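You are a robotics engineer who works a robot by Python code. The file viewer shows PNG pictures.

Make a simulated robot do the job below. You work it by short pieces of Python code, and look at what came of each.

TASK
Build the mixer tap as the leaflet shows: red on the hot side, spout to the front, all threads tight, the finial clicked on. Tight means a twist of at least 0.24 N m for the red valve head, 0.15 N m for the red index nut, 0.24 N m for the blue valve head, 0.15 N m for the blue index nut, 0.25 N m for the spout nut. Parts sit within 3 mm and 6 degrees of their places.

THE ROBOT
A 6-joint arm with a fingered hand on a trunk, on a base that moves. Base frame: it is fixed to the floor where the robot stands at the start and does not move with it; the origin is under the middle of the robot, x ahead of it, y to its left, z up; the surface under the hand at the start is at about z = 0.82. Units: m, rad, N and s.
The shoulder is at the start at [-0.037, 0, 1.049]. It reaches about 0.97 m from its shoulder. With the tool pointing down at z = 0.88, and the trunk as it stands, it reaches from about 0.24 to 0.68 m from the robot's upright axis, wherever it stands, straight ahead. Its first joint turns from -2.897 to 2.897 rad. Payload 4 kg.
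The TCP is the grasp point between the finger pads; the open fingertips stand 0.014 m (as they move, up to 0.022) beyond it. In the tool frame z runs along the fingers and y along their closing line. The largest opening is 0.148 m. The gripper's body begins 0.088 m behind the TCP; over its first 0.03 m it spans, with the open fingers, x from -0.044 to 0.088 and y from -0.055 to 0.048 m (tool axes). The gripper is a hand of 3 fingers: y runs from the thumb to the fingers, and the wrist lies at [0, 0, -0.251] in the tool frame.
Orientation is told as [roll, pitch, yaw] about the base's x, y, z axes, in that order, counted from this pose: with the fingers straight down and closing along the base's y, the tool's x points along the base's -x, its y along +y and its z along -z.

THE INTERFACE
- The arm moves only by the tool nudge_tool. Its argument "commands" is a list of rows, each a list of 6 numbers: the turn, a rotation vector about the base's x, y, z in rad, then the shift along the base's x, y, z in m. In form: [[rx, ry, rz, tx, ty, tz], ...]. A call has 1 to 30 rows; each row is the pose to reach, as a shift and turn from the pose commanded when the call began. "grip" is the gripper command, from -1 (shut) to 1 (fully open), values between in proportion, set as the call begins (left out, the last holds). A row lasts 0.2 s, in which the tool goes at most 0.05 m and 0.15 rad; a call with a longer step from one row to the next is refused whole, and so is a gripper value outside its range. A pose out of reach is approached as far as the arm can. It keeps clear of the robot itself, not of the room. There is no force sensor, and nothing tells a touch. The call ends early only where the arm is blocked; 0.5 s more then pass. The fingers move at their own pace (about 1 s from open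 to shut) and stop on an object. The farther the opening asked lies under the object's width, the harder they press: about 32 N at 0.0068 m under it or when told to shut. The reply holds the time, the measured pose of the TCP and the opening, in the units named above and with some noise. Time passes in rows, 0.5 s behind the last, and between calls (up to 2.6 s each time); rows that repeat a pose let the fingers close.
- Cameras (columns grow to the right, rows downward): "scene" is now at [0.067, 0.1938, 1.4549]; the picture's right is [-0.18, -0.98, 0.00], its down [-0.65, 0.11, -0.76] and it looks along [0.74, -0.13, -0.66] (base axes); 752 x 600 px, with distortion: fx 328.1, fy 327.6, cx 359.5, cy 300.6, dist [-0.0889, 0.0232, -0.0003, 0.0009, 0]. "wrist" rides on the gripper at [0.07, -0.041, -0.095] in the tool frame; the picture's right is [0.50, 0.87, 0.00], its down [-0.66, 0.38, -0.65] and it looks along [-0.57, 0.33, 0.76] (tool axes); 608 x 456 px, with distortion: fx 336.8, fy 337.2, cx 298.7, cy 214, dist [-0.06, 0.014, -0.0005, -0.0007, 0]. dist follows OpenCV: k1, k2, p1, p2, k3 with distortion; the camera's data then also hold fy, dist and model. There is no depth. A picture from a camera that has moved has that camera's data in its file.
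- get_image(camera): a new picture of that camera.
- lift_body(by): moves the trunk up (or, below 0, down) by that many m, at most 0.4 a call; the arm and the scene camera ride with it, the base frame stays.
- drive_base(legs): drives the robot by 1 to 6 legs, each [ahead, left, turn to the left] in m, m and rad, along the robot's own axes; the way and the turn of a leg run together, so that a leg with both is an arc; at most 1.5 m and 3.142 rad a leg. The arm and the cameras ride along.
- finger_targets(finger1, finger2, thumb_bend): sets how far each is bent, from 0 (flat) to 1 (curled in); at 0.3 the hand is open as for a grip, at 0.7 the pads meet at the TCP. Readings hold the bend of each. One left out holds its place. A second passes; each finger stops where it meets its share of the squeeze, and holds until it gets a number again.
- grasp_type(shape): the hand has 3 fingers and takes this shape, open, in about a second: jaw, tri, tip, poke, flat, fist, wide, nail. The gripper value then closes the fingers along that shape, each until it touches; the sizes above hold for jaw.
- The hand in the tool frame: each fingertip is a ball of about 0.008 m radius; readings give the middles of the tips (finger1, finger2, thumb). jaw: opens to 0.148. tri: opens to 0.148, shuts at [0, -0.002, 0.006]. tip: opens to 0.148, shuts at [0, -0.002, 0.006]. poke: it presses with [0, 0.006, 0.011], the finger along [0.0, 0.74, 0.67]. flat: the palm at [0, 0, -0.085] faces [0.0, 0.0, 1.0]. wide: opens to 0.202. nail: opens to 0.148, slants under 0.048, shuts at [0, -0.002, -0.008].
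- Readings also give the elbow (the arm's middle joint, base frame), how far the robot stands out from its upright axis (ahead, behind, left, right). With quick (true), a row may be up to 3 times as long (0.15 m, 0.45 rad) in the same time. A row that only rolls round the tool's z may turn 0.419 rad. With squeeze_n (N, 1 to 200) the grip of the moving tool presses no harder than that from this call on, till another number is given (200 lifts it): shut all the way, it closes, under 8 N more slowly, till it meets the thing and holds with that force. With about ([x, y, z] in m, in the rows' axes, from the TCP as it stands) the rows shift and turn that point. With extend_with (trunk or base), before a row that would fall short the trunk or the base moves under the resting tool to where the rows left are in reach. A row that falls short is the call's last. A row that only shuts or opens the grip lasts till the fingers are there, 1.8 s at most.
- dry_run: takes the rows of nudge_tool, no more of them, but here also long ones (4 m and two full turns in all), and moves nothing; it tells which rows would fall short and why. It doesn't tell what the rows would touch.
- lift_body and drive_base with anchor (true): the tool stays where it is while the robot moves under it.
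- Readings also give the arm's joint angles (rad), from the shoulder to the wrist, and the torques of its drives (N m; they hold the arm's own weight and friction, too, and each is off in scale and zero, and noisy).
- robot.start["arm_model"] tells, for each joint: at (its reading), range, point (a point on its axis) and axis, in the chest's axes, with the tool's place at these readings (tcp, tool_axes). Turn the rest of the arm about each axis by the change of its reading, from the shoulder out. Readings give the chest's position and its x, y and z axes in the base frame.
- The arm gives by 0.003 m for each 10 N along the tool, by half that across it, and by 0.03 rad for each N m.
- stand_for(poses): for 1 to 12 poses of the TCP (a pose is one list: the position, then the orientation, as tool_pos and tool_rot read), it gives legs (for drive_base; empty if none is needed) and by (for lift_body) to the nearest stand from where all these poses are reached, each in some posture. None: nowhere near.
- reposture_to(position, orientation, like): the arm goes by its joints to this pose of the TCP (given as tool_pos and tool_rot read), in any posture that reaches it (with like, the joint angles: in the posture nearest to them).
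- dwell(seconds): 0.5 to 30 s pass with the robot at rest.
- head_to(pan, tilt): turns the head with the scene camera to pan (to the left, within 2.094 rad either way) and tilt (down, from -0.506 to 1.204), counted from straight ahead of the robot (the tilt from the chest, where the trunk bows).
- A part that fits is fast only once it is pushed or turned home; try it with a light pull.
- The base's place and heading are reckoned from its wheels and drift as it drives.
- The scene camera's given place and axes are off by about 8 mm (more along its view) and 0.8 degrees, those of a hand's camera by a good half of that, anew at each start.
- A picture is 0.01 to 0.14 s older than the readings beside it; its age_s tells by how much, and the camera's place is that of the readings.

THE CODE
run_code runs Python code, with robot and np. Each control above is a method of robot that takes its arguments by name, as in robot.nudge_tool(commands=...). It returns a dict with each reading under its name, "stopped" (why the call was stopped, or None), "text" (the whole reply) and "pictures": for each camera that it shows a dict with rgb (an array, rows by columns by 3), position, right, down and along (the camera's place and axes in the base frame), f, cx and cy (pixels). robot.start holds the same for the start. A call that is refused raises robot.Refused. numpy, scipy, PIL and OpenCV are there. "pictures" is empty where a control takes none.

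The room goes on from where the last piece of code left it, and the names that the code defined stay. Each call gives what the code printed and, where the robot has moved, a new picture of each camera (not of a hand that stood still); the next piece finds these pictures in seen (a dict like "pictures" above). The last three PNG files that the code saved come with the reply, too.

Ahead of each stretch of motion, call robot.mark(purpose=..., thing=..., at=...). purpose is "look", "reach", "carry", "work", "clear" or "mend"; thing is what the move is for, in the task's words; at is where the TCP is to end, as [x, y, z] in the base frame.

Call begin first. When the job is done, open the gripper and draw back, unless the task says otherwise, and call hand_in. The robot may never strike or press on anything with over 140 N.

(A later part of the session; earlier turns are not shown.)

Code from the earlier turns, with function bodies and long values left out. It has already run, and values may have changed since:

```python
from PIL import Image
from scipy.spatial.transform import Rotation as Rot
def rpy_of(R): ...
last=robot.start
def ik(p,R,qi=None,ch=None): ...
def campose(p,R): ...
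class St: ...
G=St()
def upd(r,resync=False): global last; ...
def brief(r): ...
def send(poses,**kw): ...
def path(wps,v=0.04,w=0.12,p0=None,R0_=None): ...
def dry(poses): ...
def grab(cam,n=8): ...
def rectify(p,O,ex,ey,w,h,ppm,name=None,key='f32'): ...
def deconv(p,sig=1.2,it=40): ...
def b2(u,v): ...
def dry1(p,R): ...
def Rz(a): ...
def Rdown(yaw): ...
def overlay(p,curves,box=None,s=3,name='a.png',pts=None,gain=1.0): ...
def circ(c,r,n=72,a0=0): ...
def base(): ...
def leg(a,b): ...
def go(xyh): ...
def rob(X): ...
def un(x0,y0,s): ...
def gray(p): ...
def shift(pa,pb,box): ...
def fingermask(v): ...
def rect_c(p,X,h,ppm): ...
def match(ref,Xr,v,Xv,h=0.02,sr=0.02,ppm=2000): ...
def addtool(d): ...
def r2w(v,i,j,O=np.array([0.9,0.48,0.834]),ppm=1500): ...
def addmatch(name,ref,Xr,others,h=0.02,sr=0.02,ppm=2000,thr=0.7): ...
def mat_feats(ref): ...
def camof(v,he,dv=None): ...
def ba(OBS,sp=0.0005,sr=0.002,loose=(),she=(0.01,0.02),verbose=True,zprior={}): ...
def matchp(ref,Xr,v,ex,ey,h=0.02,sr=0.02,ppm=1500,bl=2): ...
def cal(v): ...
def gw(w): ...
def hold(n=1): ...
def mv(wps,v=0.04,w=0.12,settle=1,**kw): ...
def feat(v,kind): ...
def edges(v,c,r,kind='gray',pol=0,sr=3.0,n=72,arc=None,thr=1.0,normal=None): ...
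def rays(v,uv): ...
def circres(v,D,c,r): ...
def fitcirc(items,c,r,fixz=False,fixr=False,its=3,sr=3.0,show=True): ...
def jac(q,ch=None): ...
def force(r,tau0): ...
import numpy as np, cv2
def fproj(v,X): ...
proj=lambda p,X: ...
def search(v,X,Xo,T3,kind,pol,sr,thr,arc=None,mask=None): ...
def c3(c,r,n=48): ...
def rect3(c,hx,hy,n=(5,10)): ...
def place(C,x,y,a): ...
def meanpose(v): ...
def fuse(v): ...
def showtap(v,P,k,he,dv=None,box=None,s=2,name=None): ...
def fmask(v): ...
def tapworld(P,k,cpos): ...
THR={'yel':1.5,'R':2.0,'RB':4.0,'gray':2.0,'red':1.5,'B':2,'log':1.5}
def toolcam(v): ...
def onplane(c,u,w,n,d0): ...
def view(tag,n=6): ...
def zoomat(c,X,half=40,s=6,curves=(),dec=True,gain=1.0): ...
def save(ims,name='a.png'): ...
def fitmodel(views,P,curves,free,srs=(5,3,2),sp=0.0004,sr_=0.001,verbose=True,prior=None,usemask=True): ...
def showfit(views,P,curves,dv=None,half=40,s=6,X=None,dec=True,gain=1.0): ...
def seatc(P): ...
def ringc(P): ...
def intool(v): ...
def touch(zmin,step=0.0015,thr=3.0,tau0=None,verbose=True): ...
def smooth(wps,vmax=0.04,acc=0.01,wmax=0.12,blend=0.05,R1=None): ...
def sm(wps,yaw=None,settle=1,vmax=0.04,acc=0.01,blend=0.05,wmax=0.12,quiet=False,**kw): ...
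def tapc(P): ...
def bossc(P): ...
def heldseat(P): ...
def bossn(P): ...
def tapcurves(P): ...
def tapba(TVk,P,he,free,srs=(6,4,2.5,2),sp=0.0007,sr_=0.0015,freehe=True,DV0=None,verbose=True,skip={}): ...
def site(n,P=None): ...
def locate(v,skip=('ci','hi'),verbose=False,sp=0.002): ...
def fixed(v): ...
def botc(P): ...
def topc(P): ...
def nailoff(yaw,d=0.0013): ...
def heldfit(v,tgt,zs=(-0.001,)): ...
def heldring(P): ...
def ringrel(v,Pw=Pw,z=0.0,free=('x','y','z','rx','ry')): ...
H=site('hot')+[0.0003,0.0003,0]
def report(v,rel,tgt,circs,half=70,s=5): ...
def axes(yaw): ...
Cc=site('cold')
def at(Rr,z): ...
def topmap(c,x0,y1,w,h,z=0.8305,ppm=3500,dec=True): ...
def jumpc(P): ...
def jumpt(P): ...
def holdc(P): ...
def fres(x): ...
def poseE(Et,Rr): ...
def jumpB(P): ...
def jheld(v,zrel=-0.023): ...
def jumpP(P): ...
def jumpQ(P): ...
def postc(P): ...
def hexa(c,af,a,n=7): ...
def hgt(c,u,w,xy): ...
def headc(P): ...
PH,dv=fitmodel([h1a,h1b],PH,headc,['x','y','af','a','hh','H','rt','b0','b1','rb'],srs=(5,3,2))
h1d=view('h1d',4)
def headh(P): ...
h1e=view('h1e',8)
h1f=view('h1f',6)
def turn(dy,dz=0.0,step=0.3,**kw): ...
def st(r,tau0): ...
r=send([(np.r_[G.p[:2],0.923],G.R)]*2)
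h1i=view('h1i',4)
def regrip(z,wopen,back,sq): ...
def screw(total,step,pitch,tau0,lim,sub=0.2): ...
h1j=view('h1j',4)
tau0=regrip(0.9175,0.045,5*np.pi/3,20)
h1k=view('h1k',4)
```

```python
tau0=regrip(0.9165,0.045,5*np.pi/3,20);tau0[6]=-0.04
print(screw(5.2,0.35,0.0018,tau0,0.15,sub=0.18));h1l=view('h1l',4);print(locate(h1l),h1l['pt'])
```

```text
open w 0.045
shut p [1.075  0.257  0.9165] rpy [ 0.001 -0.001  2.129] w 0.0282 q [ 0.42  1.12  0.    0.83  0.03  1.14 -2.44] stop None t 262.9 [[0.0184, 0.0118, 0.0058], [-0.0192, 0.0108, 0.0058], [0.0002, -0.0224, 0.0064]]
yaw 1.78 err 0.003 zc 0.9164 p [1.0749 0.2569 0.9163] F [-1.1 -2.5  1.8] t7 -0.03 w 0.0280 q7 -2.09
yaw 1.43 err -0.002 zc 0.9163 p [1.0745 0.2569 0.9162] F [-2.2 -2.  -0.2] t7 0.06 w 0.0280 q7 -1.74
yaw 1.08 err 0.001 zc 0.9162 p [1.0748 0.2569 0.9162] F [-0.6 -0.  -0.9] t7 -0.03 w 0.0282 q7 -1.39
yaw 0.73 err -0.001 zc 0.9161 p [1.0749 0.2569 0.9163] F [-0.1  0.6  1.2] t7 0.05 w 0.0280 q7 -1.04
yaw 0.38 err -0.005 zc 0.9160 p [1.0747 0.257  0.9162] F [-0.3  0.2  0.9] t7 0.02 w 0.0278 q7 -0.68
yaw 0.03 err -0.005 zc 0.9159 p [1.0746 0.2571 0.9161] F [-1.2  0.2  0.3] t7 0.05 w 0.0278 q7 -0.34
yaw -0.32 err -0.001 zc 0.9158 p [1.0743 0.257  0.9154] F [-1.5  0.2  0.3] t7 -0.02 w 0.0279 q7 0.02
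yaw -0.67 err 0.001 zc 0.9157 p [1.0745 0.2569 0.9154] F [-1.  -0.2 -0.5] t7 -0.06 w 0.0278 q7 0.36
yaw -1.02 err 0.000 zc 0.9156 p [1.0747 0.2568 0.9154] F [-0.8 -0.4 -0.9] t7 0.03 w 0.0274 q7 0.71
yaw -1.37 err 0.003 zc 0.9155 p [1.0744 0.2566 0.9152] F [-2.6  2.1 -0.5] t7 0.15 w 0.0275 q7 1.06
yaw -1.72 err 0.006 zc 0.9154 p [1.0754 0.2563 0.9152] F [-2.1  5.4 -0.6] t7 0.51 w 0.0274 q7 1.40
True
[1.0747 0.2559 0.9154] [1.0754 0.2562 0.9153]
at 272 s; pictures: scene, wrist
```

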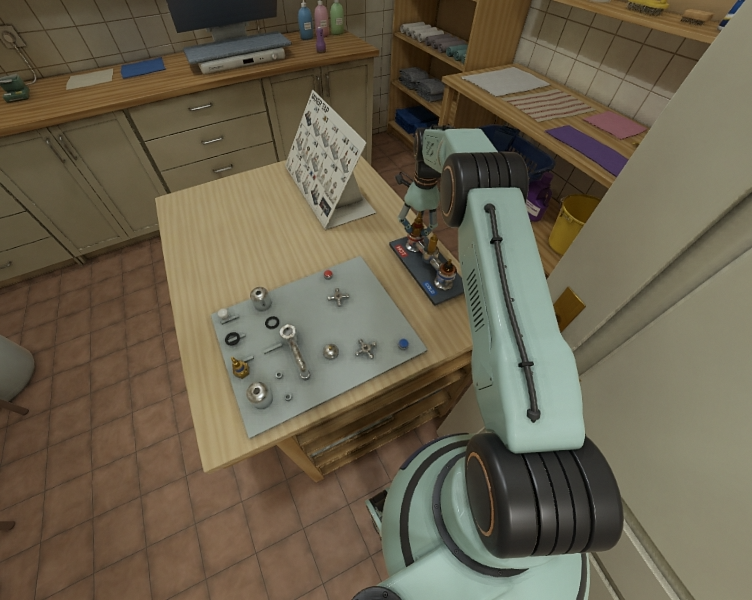

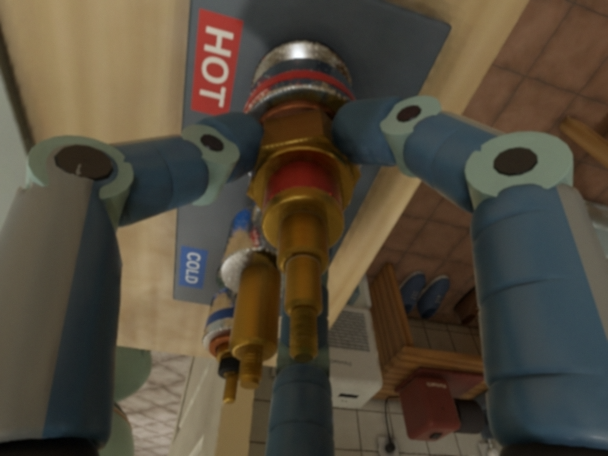

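```python
r=robot.dwell(seconds=0.5);upd(r);print('hold torque',r['joint torques'][6]+0.04)
def sm(wps,yaw=None,settle=1,vmax=0.04,acc=0.01,blend=0.05,wmax=0.135,quiet=False,**kw):
    y0=G.yaw;y1=y0 if yaw is None else yaw
    pts=[G.p.copy()]+[np.array(w,float) for w in wps];L=sum(np.linalg.norm(a-b) for a,b in zip(pts[1:],pts[:-1]))
    if abs(y1-y0)>1e-6:
        vv=min(vmax,wmax*max(L,1e-4)*0.9/abs(y1-y0));acc=acc*vv/vmax;vmax=vv
    ps=smooth(wps,vmax,acc,wmax,blend,None);P_=np.array([G.p]+[p for p,_ in ps]);s=np.cumsum(np.linalg.norm(np.diff(P_,axis=0),axis=1));s/=max(s[-1],1e-9)
    ps=[(p,Rdown(y0+(y1-y0)*si)) for (p,_),si in zip(ps,s)];ps+=[ps[-1]]*settle
    r=send(ps,**kw);G.yaw=y1
    if r['stopped']: G.yaw=y0+((r['tool_rot'][2]-y0+np.pi)%(2*np.pi)-np.pi);print('yaw uncertain')
    if not quiet: print(len(ps),brief(r))
    return r
robot.mark(purpose='clear',thing='red valve head',at=[float(H[0]),float(H[1]),1.01])
r=send(hold(2),grip=gw(0.05));print(r['joint torques'][6]);h1m=view('h1m',4)
robot.mark(purpose='reach',thing='blue valve head',at=[0.517,0.015,0.85])
r=sm([G.p+[0,0,0.11],[0.95,0.2,1.02],[0.517,0.015,0.99],[0.517,0.015,0.925]],yaw=1.745,vmax=0.045,acc=0.012,blend=0.025,settle=2);h2a=view('h2a',8)
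save([zoomat(cal(h1m),H+[0,0,0.02],150,2.5,gain=1.3)[0],topmap(cal(h2a),0.46,0.08,0.12,0.12,ppm=6000)])
```

```text
hold torque 0.44
-0.09
34 p [0.5193 0.0148 0.9251] rpy [-0.004 -0.003  1.747] w 0.0514 q [-0.59  0.72  0.    1.65 -0.06  0.72 -1.  ] stop None t 281.1
at 281 s; pictures: scene, wrist, a.png
```

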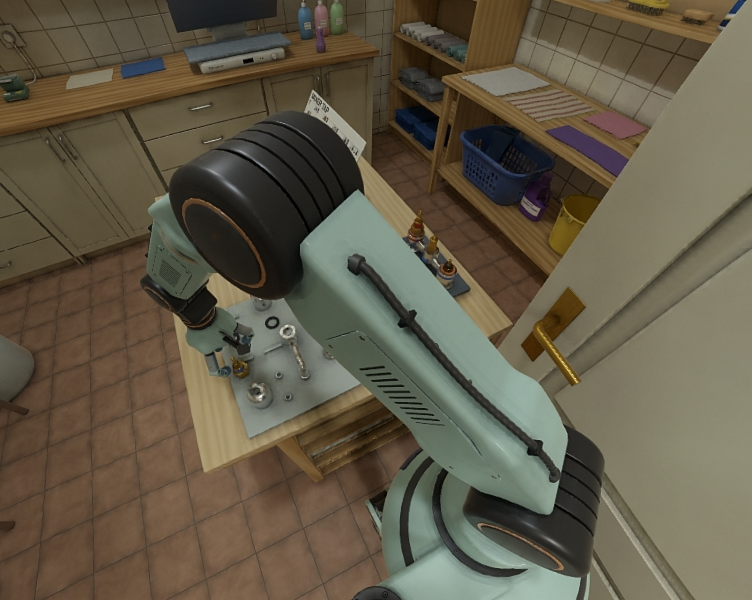

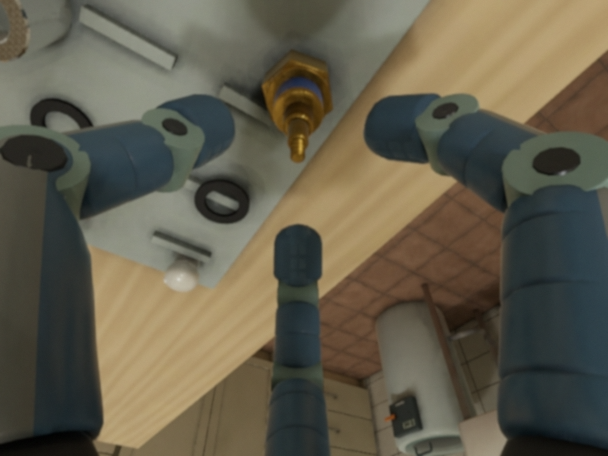

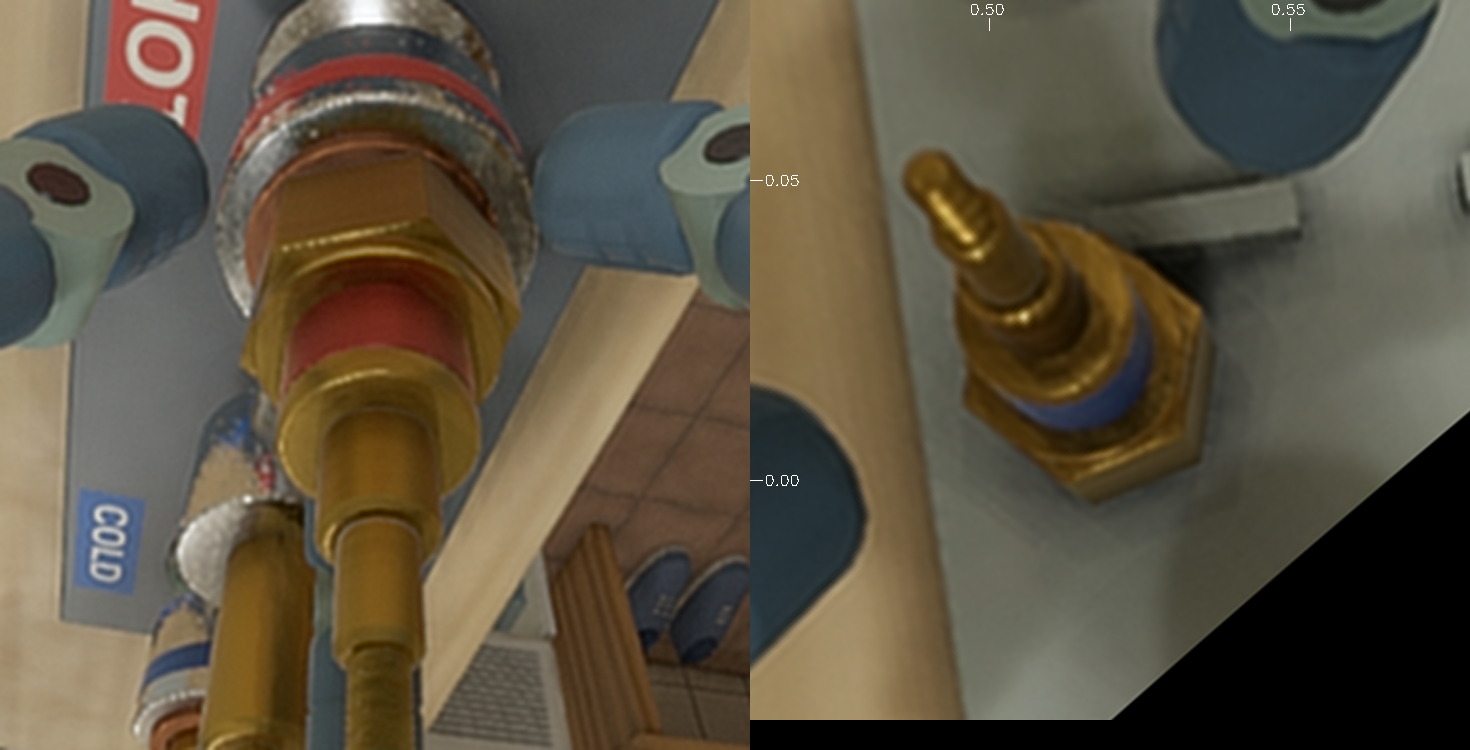

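```python
def headc2(P):
    d=headc(P);return {k:d[k] for k in('tip',)}|{'hb':(d['hb'][0],'RB',-1,[(215,325)])}
PB2,_=fitmodel([h2a],dict(PH,x=0.520,y=0.0155,a=np.radians(292),af=0.0335,H=0.0772,rt=0.0028),headc2,['x','y','a'],srs=(4,2))
YB2=PB2['a']-np.radians(210);off=G.p-h2a['pt'];print(YB2,off*1000)
T=np.array([PB2['x'],PB2['y'],0.868])+[off[0],off[1],0]
r=sm([T+[0,0,0.03],T],yaw=YB2,vmax=0.02,acc=0.008,settle=1,blend=0.02,grip=gw(0.046));h2b=view('h2b',5)
PB3,_=fitmodel([h2b],PB2,headc2,['x','y','a'],srs=(5,3,2),usemask=False);d=np.array([PB3['x'],PB3['y'],0.850])-h2b['pt'];print(d*1000,PB3['a']-np.radians(210))
tau0=np.array(last['joint torques'])
r=sm([G.p+d],vmax=0.008,acc=0.006,settle=1);print(force(r,tau0))
r=send(hold(2),grip=-1,squeeze_n=20);print(brief(r),r['fingertips']);h2c=view('h2c',4)
robot.mark(purpose='carry',thing='blue valve head',at=[float(Cc[0]),float(Cc[1]),0.926])
r=mv([(G.p+[0,0,0.018],None,0.009)],settle=0);h2d=view('h2d',4);zr=0.8305-h2c['pt'][2];print(zr)
ims=[]
for v in(h2c,h2d):
    p=v['pt'];ims+=showfit([v],dict(x=p[0],y=p[1],z=p[2]+zr,rx=0,ry=0,a=YB2+np.radians(210)),headh,half=150,s=2,gain=1.3,X=p+[0,0,0.02])
save(ims)
```

```text
h2a  {'tip': (24, 0.21), 'hb': (8, 0.49)}
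x=520.35(0.09) y=14.19(0.09) a=4941.65(21.91)
1.2764578919862837 [-2.2153  0.1311  0.4733]
8 p [0.518  0.0143 0.8682] rpy [ 0.    -0.002  1.279] w 0.0458 q [-0.58  0.82  0.    1.64 -0.06  0.62 -0.53] stop None t 282.8
   h2b  {'tip': (25, 0.05)}
x=519.04(0.05) y=12.78(0.06) a=4913.44(50.00)
[  0.2674  -1.6683 -18.4535] 1.2482519905964864
5 p [0.5186 0.0125 0.8511] rpy [ 0.001 -0.003  1.28 ] w 0.0458 q [-0.58  0.86  0.    1.64 -0.07  0.59 -0.52] stop None t 284.0
[ 0.2701 -0.0959 -1.1355]
p [0.5199 0.0128 0.8505] rpy [ 0.001 -0.003  1.28 ] w 0.0303 q [-0.58  0.86  0.    1.64 -0.07  0.59 -0.52] stop None t 285.7 [[0.0183, 0.011, 0.0057], [-0.0207, 0.0119, 0.0048], [-0.0005, -0.0203, 0.0042]]
p [0.5195 0.0119 0.8686] rpy [-0.001 -0.001  1.281] w 0.0305 q [-0.58  0.82  0.    1.65 -0.06  0.62 -0.53] stop None t 286.6
-0.019946527922859447
at 287 s; pictures: scene, wrist, a.png
```

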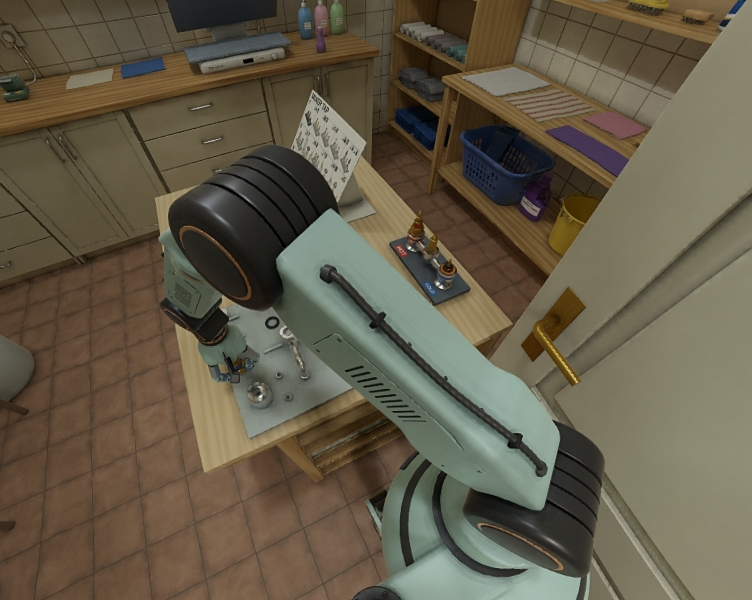

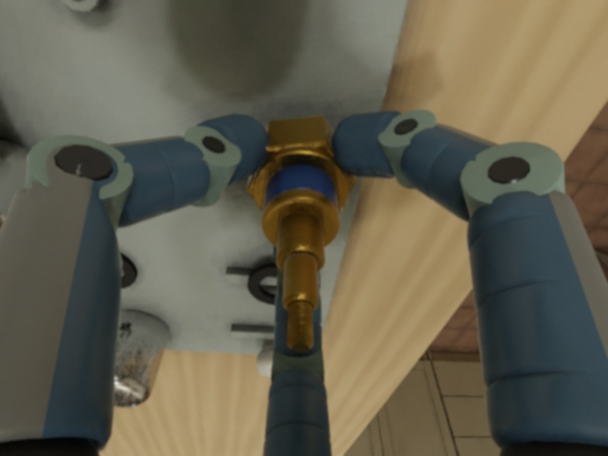

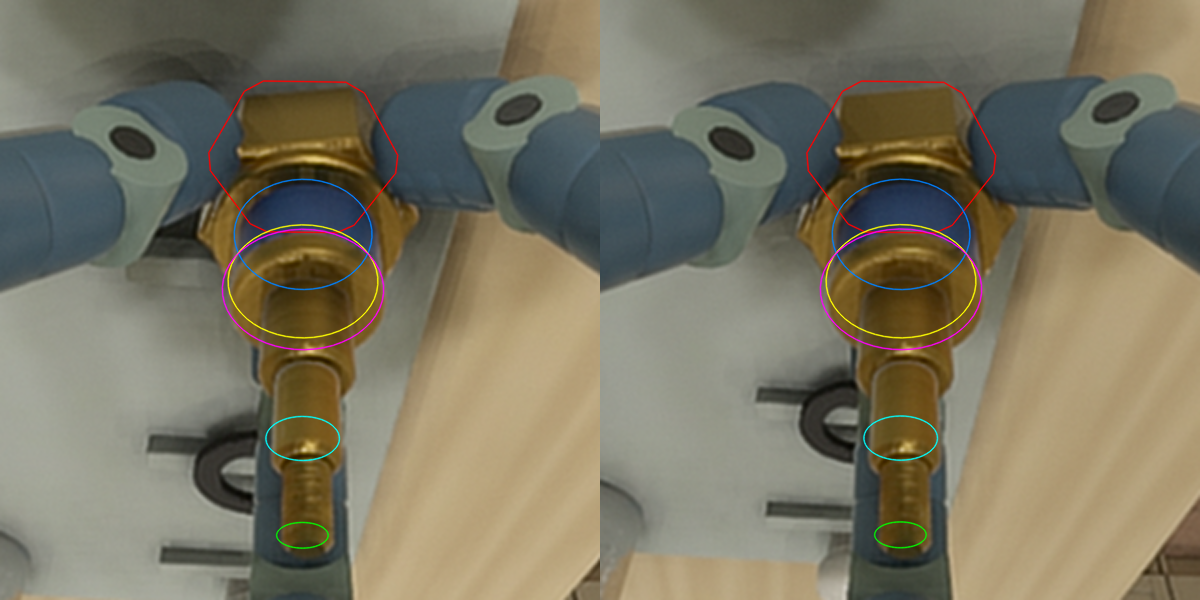

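```python
vb=view('b_now',4);sc=grab('scene',4)
Image.fromarray(cv2.resize(vb['rgb'],None,fx=2,fy=2,interpolation=cv2.INTER_CUBIC)).save('a.png')
Image.fromarray(cv2.resize(sc['rgb'],None,fx=2,fy=2,interpolation=cv2.INTER_CUBIC)).save('b.png')
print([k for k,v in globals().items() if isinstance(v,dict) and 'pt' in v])
```

```text
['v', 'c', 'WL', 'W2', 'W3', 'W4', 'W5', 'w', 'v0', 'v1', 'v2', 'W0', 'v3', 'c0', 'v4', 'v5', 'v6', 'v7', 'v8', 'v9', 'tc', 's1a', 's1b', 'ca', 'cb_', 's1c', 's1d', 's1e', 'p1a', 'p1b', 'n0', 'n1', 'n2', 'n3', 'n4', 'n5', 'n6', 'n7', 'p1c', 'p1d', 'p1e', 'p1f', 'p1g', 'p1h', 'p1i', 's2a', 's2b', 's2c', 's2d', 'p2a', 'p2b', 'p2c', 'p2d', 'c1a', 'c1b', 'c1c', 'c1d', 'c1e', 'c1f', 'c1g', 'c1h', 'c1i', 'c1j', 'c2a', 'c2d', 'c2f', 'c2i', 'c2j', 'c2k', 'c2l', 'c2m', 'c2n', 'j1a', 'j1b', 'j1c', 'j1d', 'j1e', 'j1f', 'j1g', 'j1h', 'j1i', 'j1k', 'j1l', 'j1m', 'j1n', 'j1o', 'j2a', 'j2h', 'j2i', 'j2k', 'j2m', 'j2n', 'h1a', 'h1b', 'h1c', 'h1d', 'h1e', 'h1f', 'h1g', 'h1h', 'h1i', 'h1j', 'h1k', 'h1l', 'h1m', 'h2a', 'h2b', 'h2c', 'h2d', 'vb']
at 287 s; pictures: a.png, b.png
```

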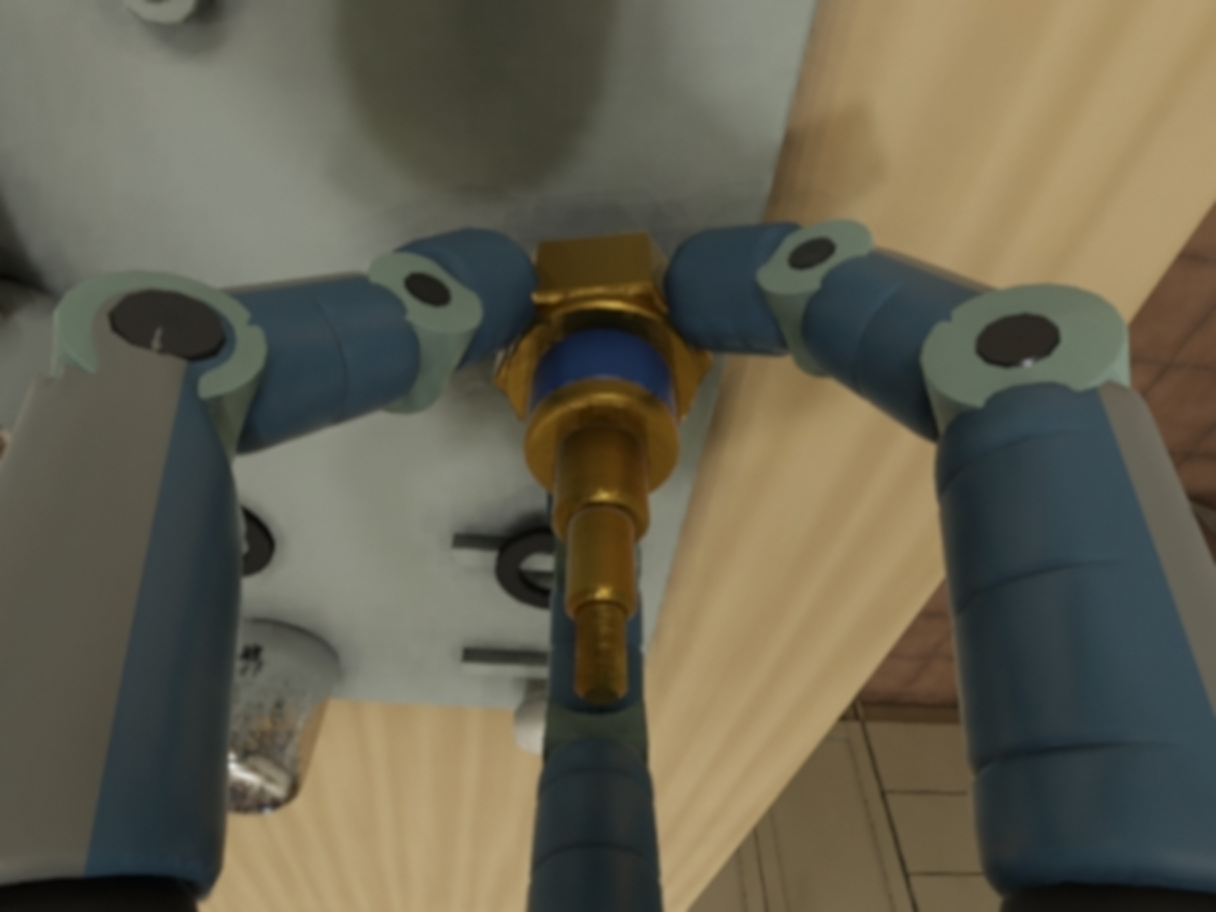

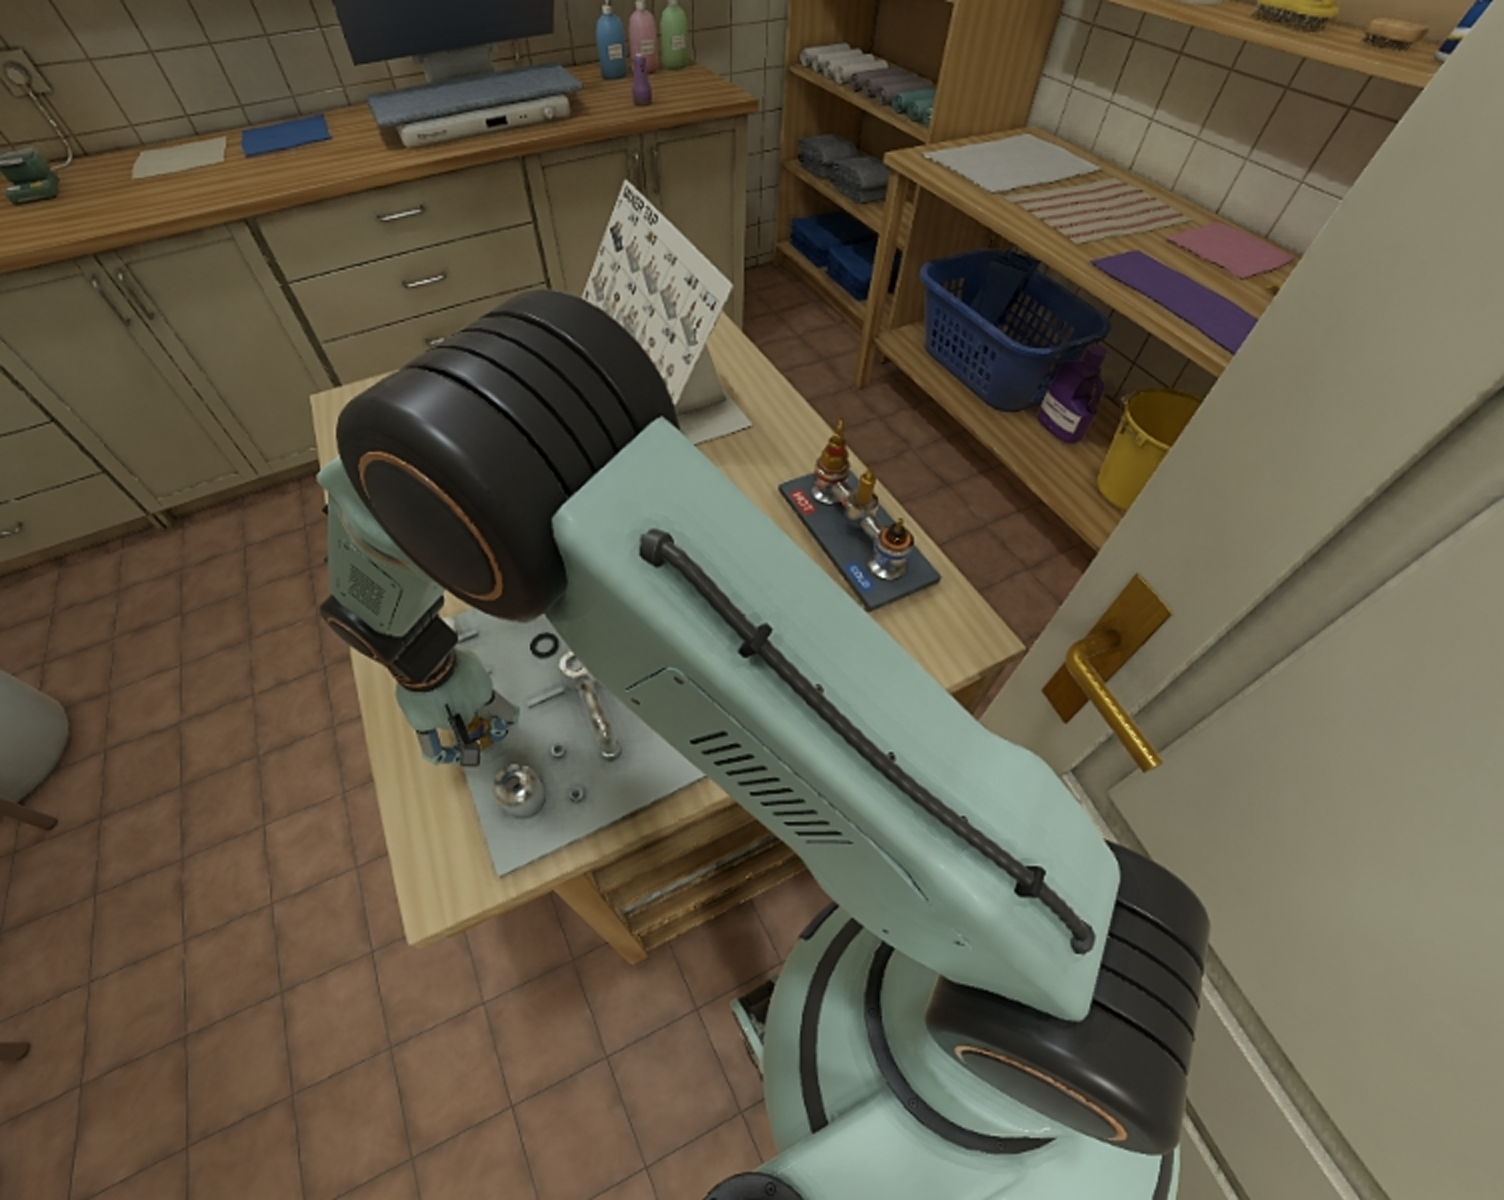

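```python
for k in ['h1a','h1b','h1c','h1d','h1e','h1f','h1g','h1h','h1i','h1j','h1k','h1l','h1m','h2a','h2b','h2c','h2d']:
    v=globals()[k];print(k,np.round(v['pt'],4),np.round(rpy_of(v['Rt']),3),v['width'])
def cr(v,box=(220,90,380,390),s=3): 
    return overlay(deconv(cal(v),1.1,20),[],box,s,None,gain=1.3)
save([cr(h1d),cr(h1e),cr(vb)],'a.png')
for r_ in G.log[-200:]:
    pass
print(len(G.log))
```

```text
h1a [0.8796 0.0545 0.9342] [-0.002 -0.004  1.5  ] 0.0554
h1b [0.8753 0.0586 0.8712] [-0.001  0.004  1.645] 0.0481
h1c [0.877  0.0578 0.8463] [-0.002  0.005  1.643] 0.0307
h1d [0.8764 0.0572 0.8656] [-0.002  0.004  1.643] 0.0306
h1e [1.0756 0.2584 0.9534] [-0.001 -0.003  2.297] 0.0306
h1f [1.0752 0.2582 0.9224] [-0.001 -0.004  2.297] 0.0306
h1g [1.0743 0.259  0.9206] [-0.002 -0.003 -0.902] 0.0308
h1h [1.0766 0.2582 0.9202] [-0.005  0.001  3.098] 0.0307
h1i [1.0759 0.2583 0.9206] [-0.002 -0.     3.099] 0.0306
h1j [1.0764 0.2569 0.9186] [-0.001 -0.001  3.14 ] 0.0284
h1k [1.0757 0.2575 0.9166] [-0.005 -0.002 -3.106] 0.0282
h1l [1.0754 0.2562 0.9153] [-0.002 -0.004 -1.717] 0.0274
h1m [1.074  0.2584 0.9151] [-0.002 -0.001 -1.725] 0.0516
h2a [0.5192 0.0149 0.9245] [-0.005 -0.002  1.748] 0.0514
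h2b [0.5188 0.0144 0.8685] [-0.    -0.001  1.28 ] 0.0458
h2c [0.5196 0.0127 0.8504] [ 0.    -0.002  1.281] 0.0303
h2d [0.5199 0.0123 0.8684] [-0.    -0.     1.282] 0.0305
215
at 287 s; pictures: a.png
```

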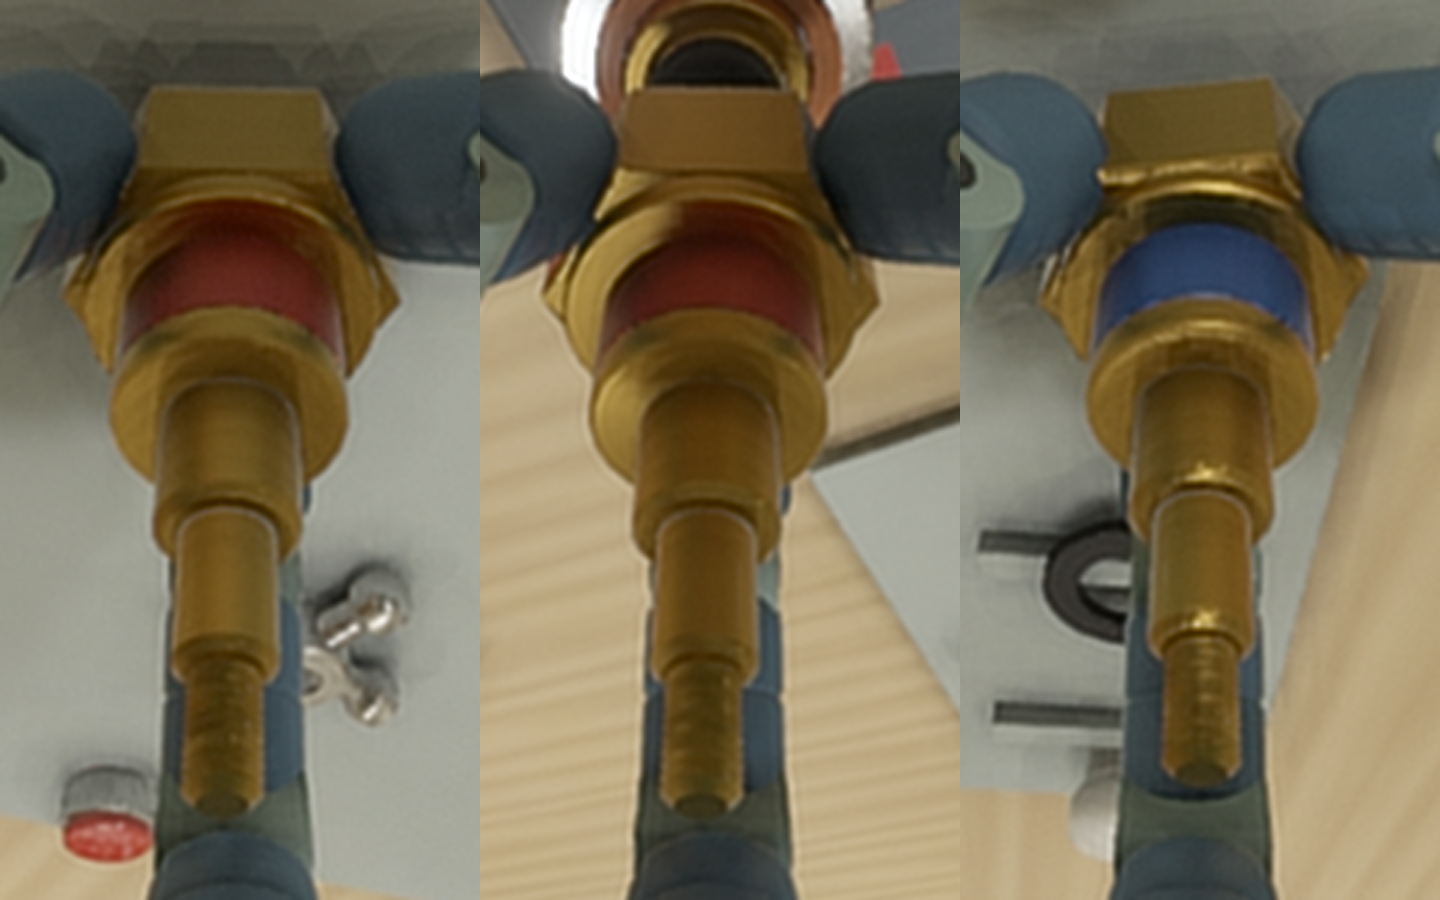

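```python
ft=[]
for i in range(12):
    r=robot.get_image(camera='wrist')
    if 'fingertips' in r: ft.append(r['fingertips'])
print(len(ft),np.round(np.mean(ft,0)*1000,2) if ft else r.keys(), np.round(np.std(ft,0)*1000,2) if ft else '')
print(THR)
def headg(P):
    n=Rot.from_rotvec([P['rx'],P['ry'],0]).as_matrix();c=np.array([P['x'],P['y'],P['z']])
    def T_(C): return C[0]@n.T+c,C[1]@n.T+c,C[2]@n.T
    return {'hb':(T_(hexa([0,0,0],0.0335,P['a'])),'RB',-1,[(250,290)]),'tip':(T_(c3([0,0,0.0772],0.0028)),'RB',-1,[(0,180)]),
       'sh':(T_(c3([0,0,0.038],0.0122)),'RB',-1,[(0,50),(130,180)]),'sp':(T_(c3([0,0,0.0645],0.0045)),'RB',-1,[(0,30),(150,180)])}
ims=[]
for v,dz,yw in [(h1d,0.0158,1.643),(vb,0.0199,1.281)]:
    P0=dict(x=v['pt'][0],y=v['pt'][1],z=v['pt'][2]-dz,rx=0,ry=0,a=yw+np.pi/6)
    P_,_=fitmodel([v],P0,headg,['x','y','a','rx','ry'],srs=(7,4,2),usemask=False)
    rt,fw=axes(yw);d=np.array([P_['x'],P_['y'],P_['z']])-v['pt'];print('right,fw,z',np.round([d@rt*1000,d@fw*1000,d[2]*1000],2),np.degrees([P_['rx'],P_['ry'],P_['a']-yw-np.pi/6]))
    ims+=showfit([v],P_,headg,half=140,s=3)
save(ims)
```

```text
0 dict_keys(['stopped', 'text', 'taken', 'pictures']) 
{'yel': 1.5, 'R': 2.0, 'RB': 4.0, 'gray': 2.0, 'red': 2.2, 'B': 2, 'log': 1.5}
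   h1d  {'hb': (7, 0.04), 'tip': (24, 0.3), 'sh': (10, 0.63), 'sp': (4, 1.15)}
x=876.47(0.17) y=57.89(0.13) a=2156.08(16.29) rx=20.61(2.19) ry=20.75(2.49)
right,fw,z [ -0.46   0.48 -15.8 ] [ 1.181   1.189  -0.6029]
   b_now  {'hb': (7, 0.05), 'tip': (25, 0.47), 'sh': (11, 0.46), 'sp': (6, 0.48)}
x=518.64(0.16) y=13.58(0.11) a=1918.81(16.92) rx=-7.12(2.21) ry=3.20(2.42)
right,fw,z [  0.87   1.58 -19.9 ] [-0.4078  0.1832  6.5437]
at 287 s; pictures: a.png
```

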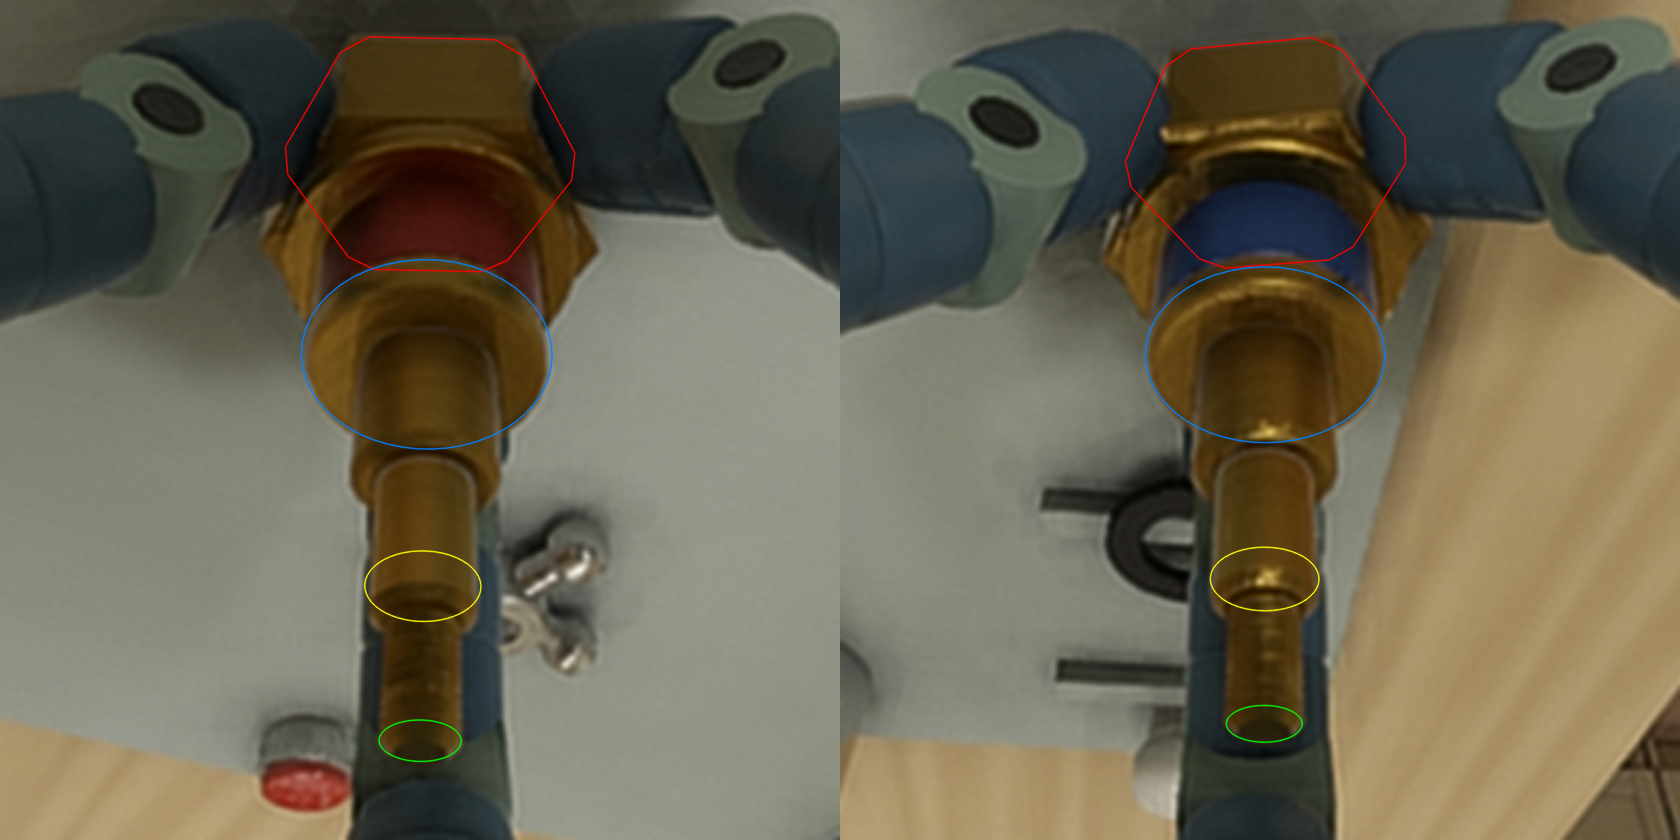

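```python
Cc=site('cold');print(Cc)
YC=2.3;rt,fw=axes(YC);offB=0.0008*rt+0.0014*fw
tB=Cc[:2]-offB[:2]-np.array([0.0017,-0.0003])
robot.mark(purpose='carry',thing='blue valve head',at=[float(tB[0]),float(tB[1]),0.927])
r=sm([[0.520,0.013,0.935],[0.62,0.03,0.985],[tB[0]-0.04,tB[1]-0.005,0.985],[tB[0],tB[1],0.975],[tB[0],tB[1],0.958]],yaw=YC,vmax=0.036,acc=0.008,blend=0.04)
h2e=view('h2e');print(locate(h2e),h2e['pt'])
P0=dict(x=h2e['pt'][0],y=h2e['pt'][1],z=h2e['pt'][2]-0.0199,rx=0,ry=0,a=YC+np.pi/6+0.1)
P_,_=fitmodel([h2e],P0,headg,['x','y','a','rx','ry'],srs=(7,4,2),usemask=False)
d=np.array([P_['x'],P_['y'],P_['z']])-h2e['pt'];print('right,fw,z',np.round([d@rt*1000,d@fw*1000,d[2]*1000],2),np.degrees([P_['rx'],P_['ry']]))
print('target-part',(Cc-(h2e['P']+d))*1000)
w=fixed(h2e);im=zoomat(cal(w),Cc,110,4,[circ(Cc,0.016),circ(Cc,0.0106),circ(np.r_[Cc[:2],0.8975],0.024)],gain=1.3)[0];save([im])
```

```text
[1.0934 0.099  0.9048]
24 p [1.0939 0.0997 0.958 ] rpy [-0.003 -0.002  2.303] w 0.0305 q [ 0.54  0.66  0.    1.63  0.05  0.78 -2.76] stop None t 291.9
[1.0929 0.1007 0.9572] [1.094  0.1003 0.9572]
   h2e  {'hb': (6, 0.11), 'tip': (22, 0.49), 'sh': (10, 0.35), 'sp': (4, 0.55)}
x=1092.47(0.11) y=99.49(0.17) a=2937.39(21.10) rx=-12.88(2.60) ry=-6.80(2.36)
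right,fw,z [  1.24   1.16 -19.9 ] [-0.7381 -0.3896]
target-part [  1.9929  -0.8269 -32.4613]
at 292 s; pictures: scene, wrist, a.png
```

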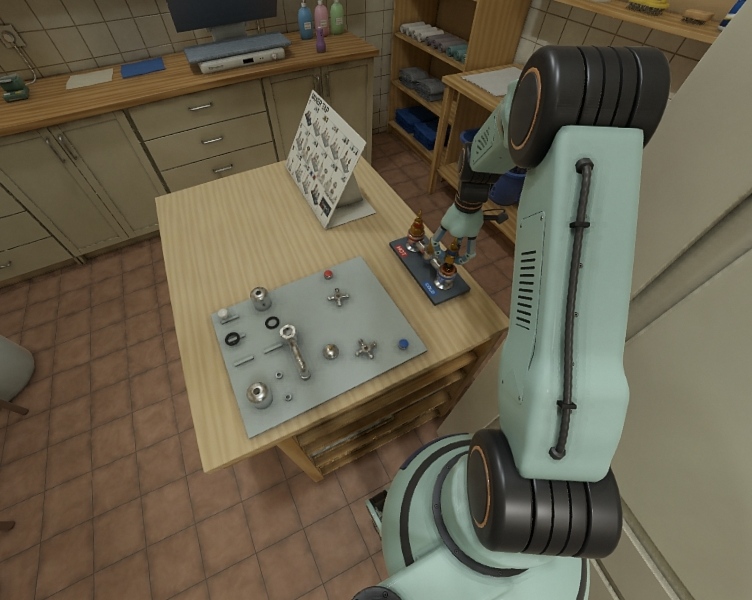

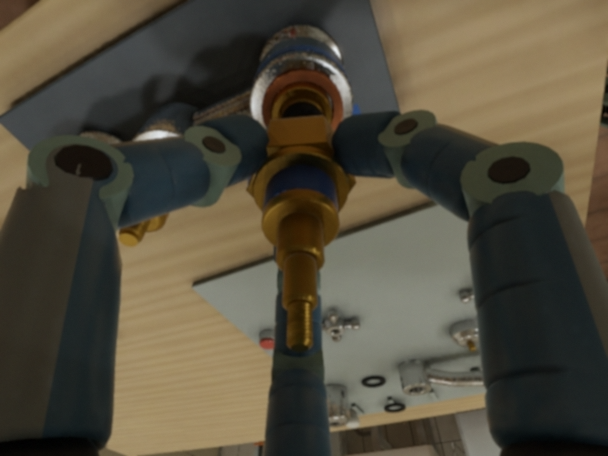

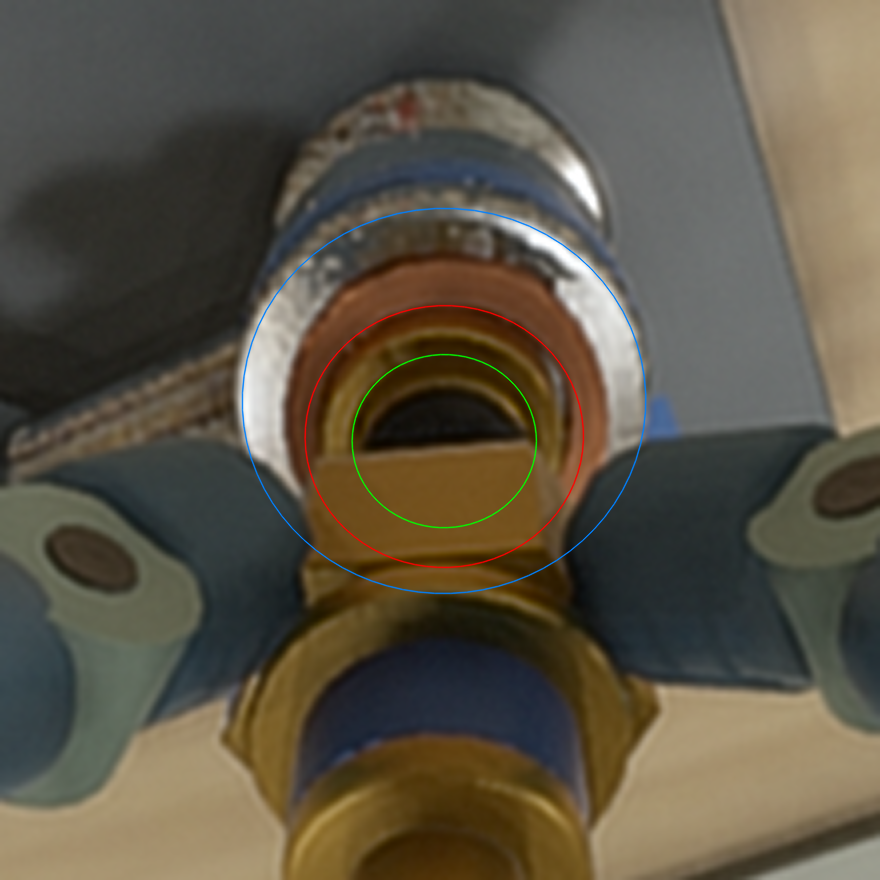

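```python
ims=[]
for v,T in [(h1e,site('hot')),(h2e,Cc)]:
    c=cal(v);ims.append(zoomat(c,T-[0,0,0.012],70,6,[circ(T,0.016),circ(T,0.0106),circ(np.r_[T[:2],0.900],0.0195),circ(np.r_[T[:2],0.8975],0.024),circ(np.r_[T[:2],0.8363],0.028)],gain=1.3)[0])
save(ims)
```

```text
at 292 s; pictures: a.png
```

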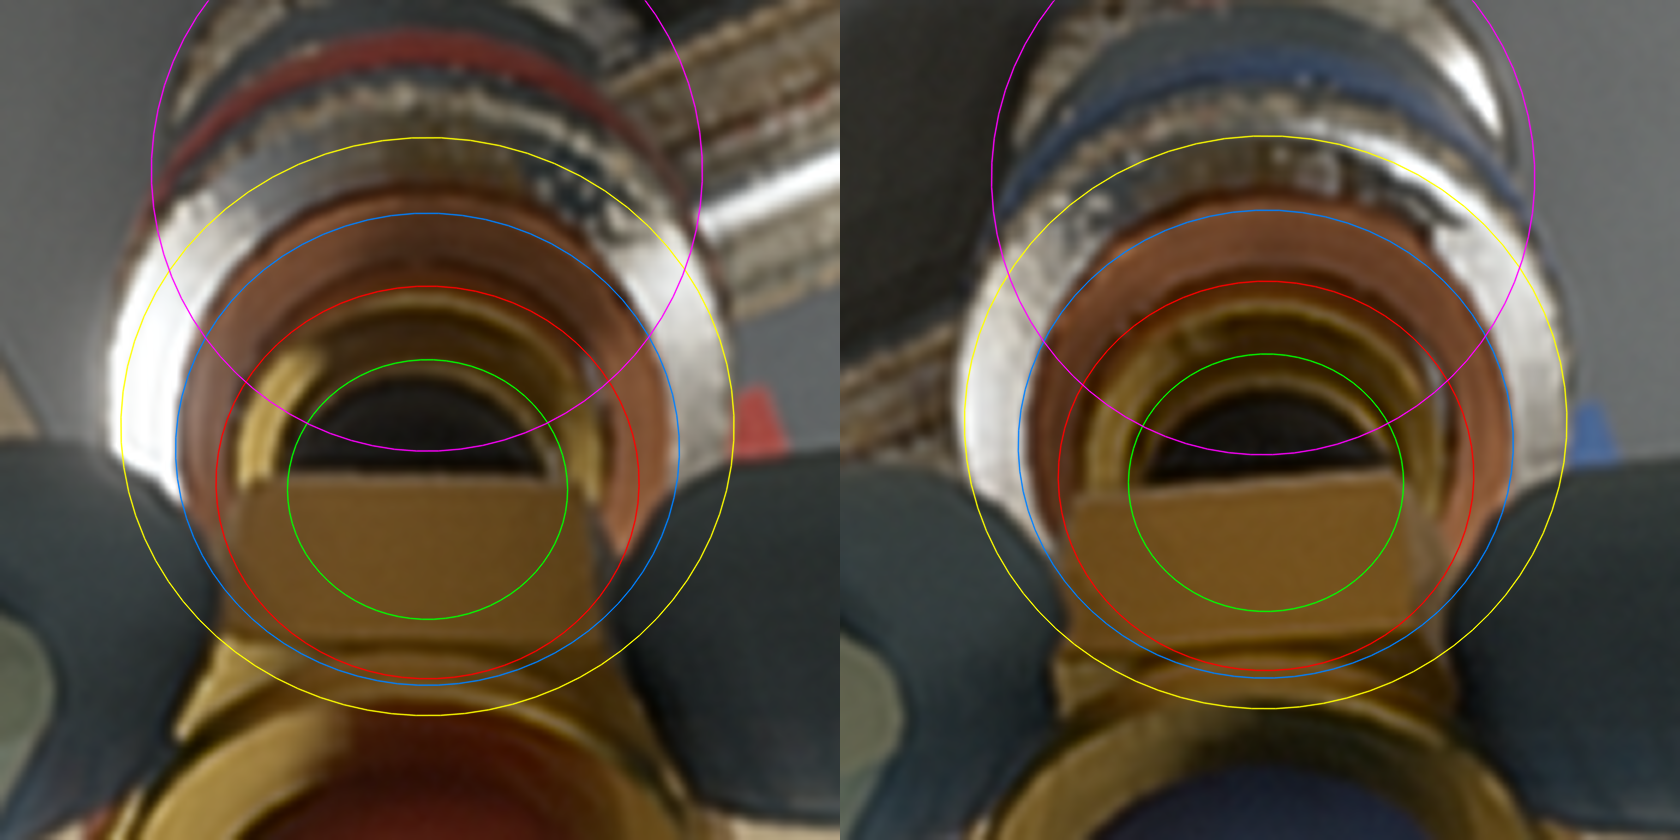

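```python
pB=G.p[:2]+np.array([0.0005,-0.0007])
r=sm([[pB[0],pB[1],0.951],[pB[0],pB[1],0.9445]],vmax=0.006,acc=0.003,blend=0.003,settle=0);tau0=np.array(r['joint torques'])
ok,F=touch(0.9225,step=0.003,thr=3.0,tau0=tau0)
print(ok,F)
h2f=view('h2f',4);save([cr(h1f),cr(h2f)])
```

```text
5 p [1.0957 0.0985 0.9445] rpy [-0.003  0.     2.303] w 0.0305 q [ 0.54  0.69  0.    1.64  0.05  0.76 -2.76] stop None t 293.2
 z 0.9415 [1.0955, 0.0988, 0.9436] [-0.  -0.1  0.1] 0.0305
 z 0.9385 [1.0964, 0.0993, 0.9384] [ 0.1 -0.2  0.8] 0.0305
 z 0.9355 [1.0969, 0.0977, 0.9368] [ 0.2  0.1 -0.2] 0.0305
 z 0.9325 [1.0944, 0.0972, 0.9337] [ 0.1 -0.1 -0.1] 0.0305
 z 0.9295 [1.0944, 0.0996, 0.931] [ 0.1 -0.   0.7] 0.0304
 z 0.9265 [1.0957, 0.099, 0.9259] [0.3 0.1 0.1] 0.0304
 z 0.9235 [1.0954, 0.0978, 0.9247] [-1.1 -2.2 -1.3] 0.0297
False [-1.1249 -2.1808 -1.324 ]
at 297 s; pictures: scene, wrist, a.png
```

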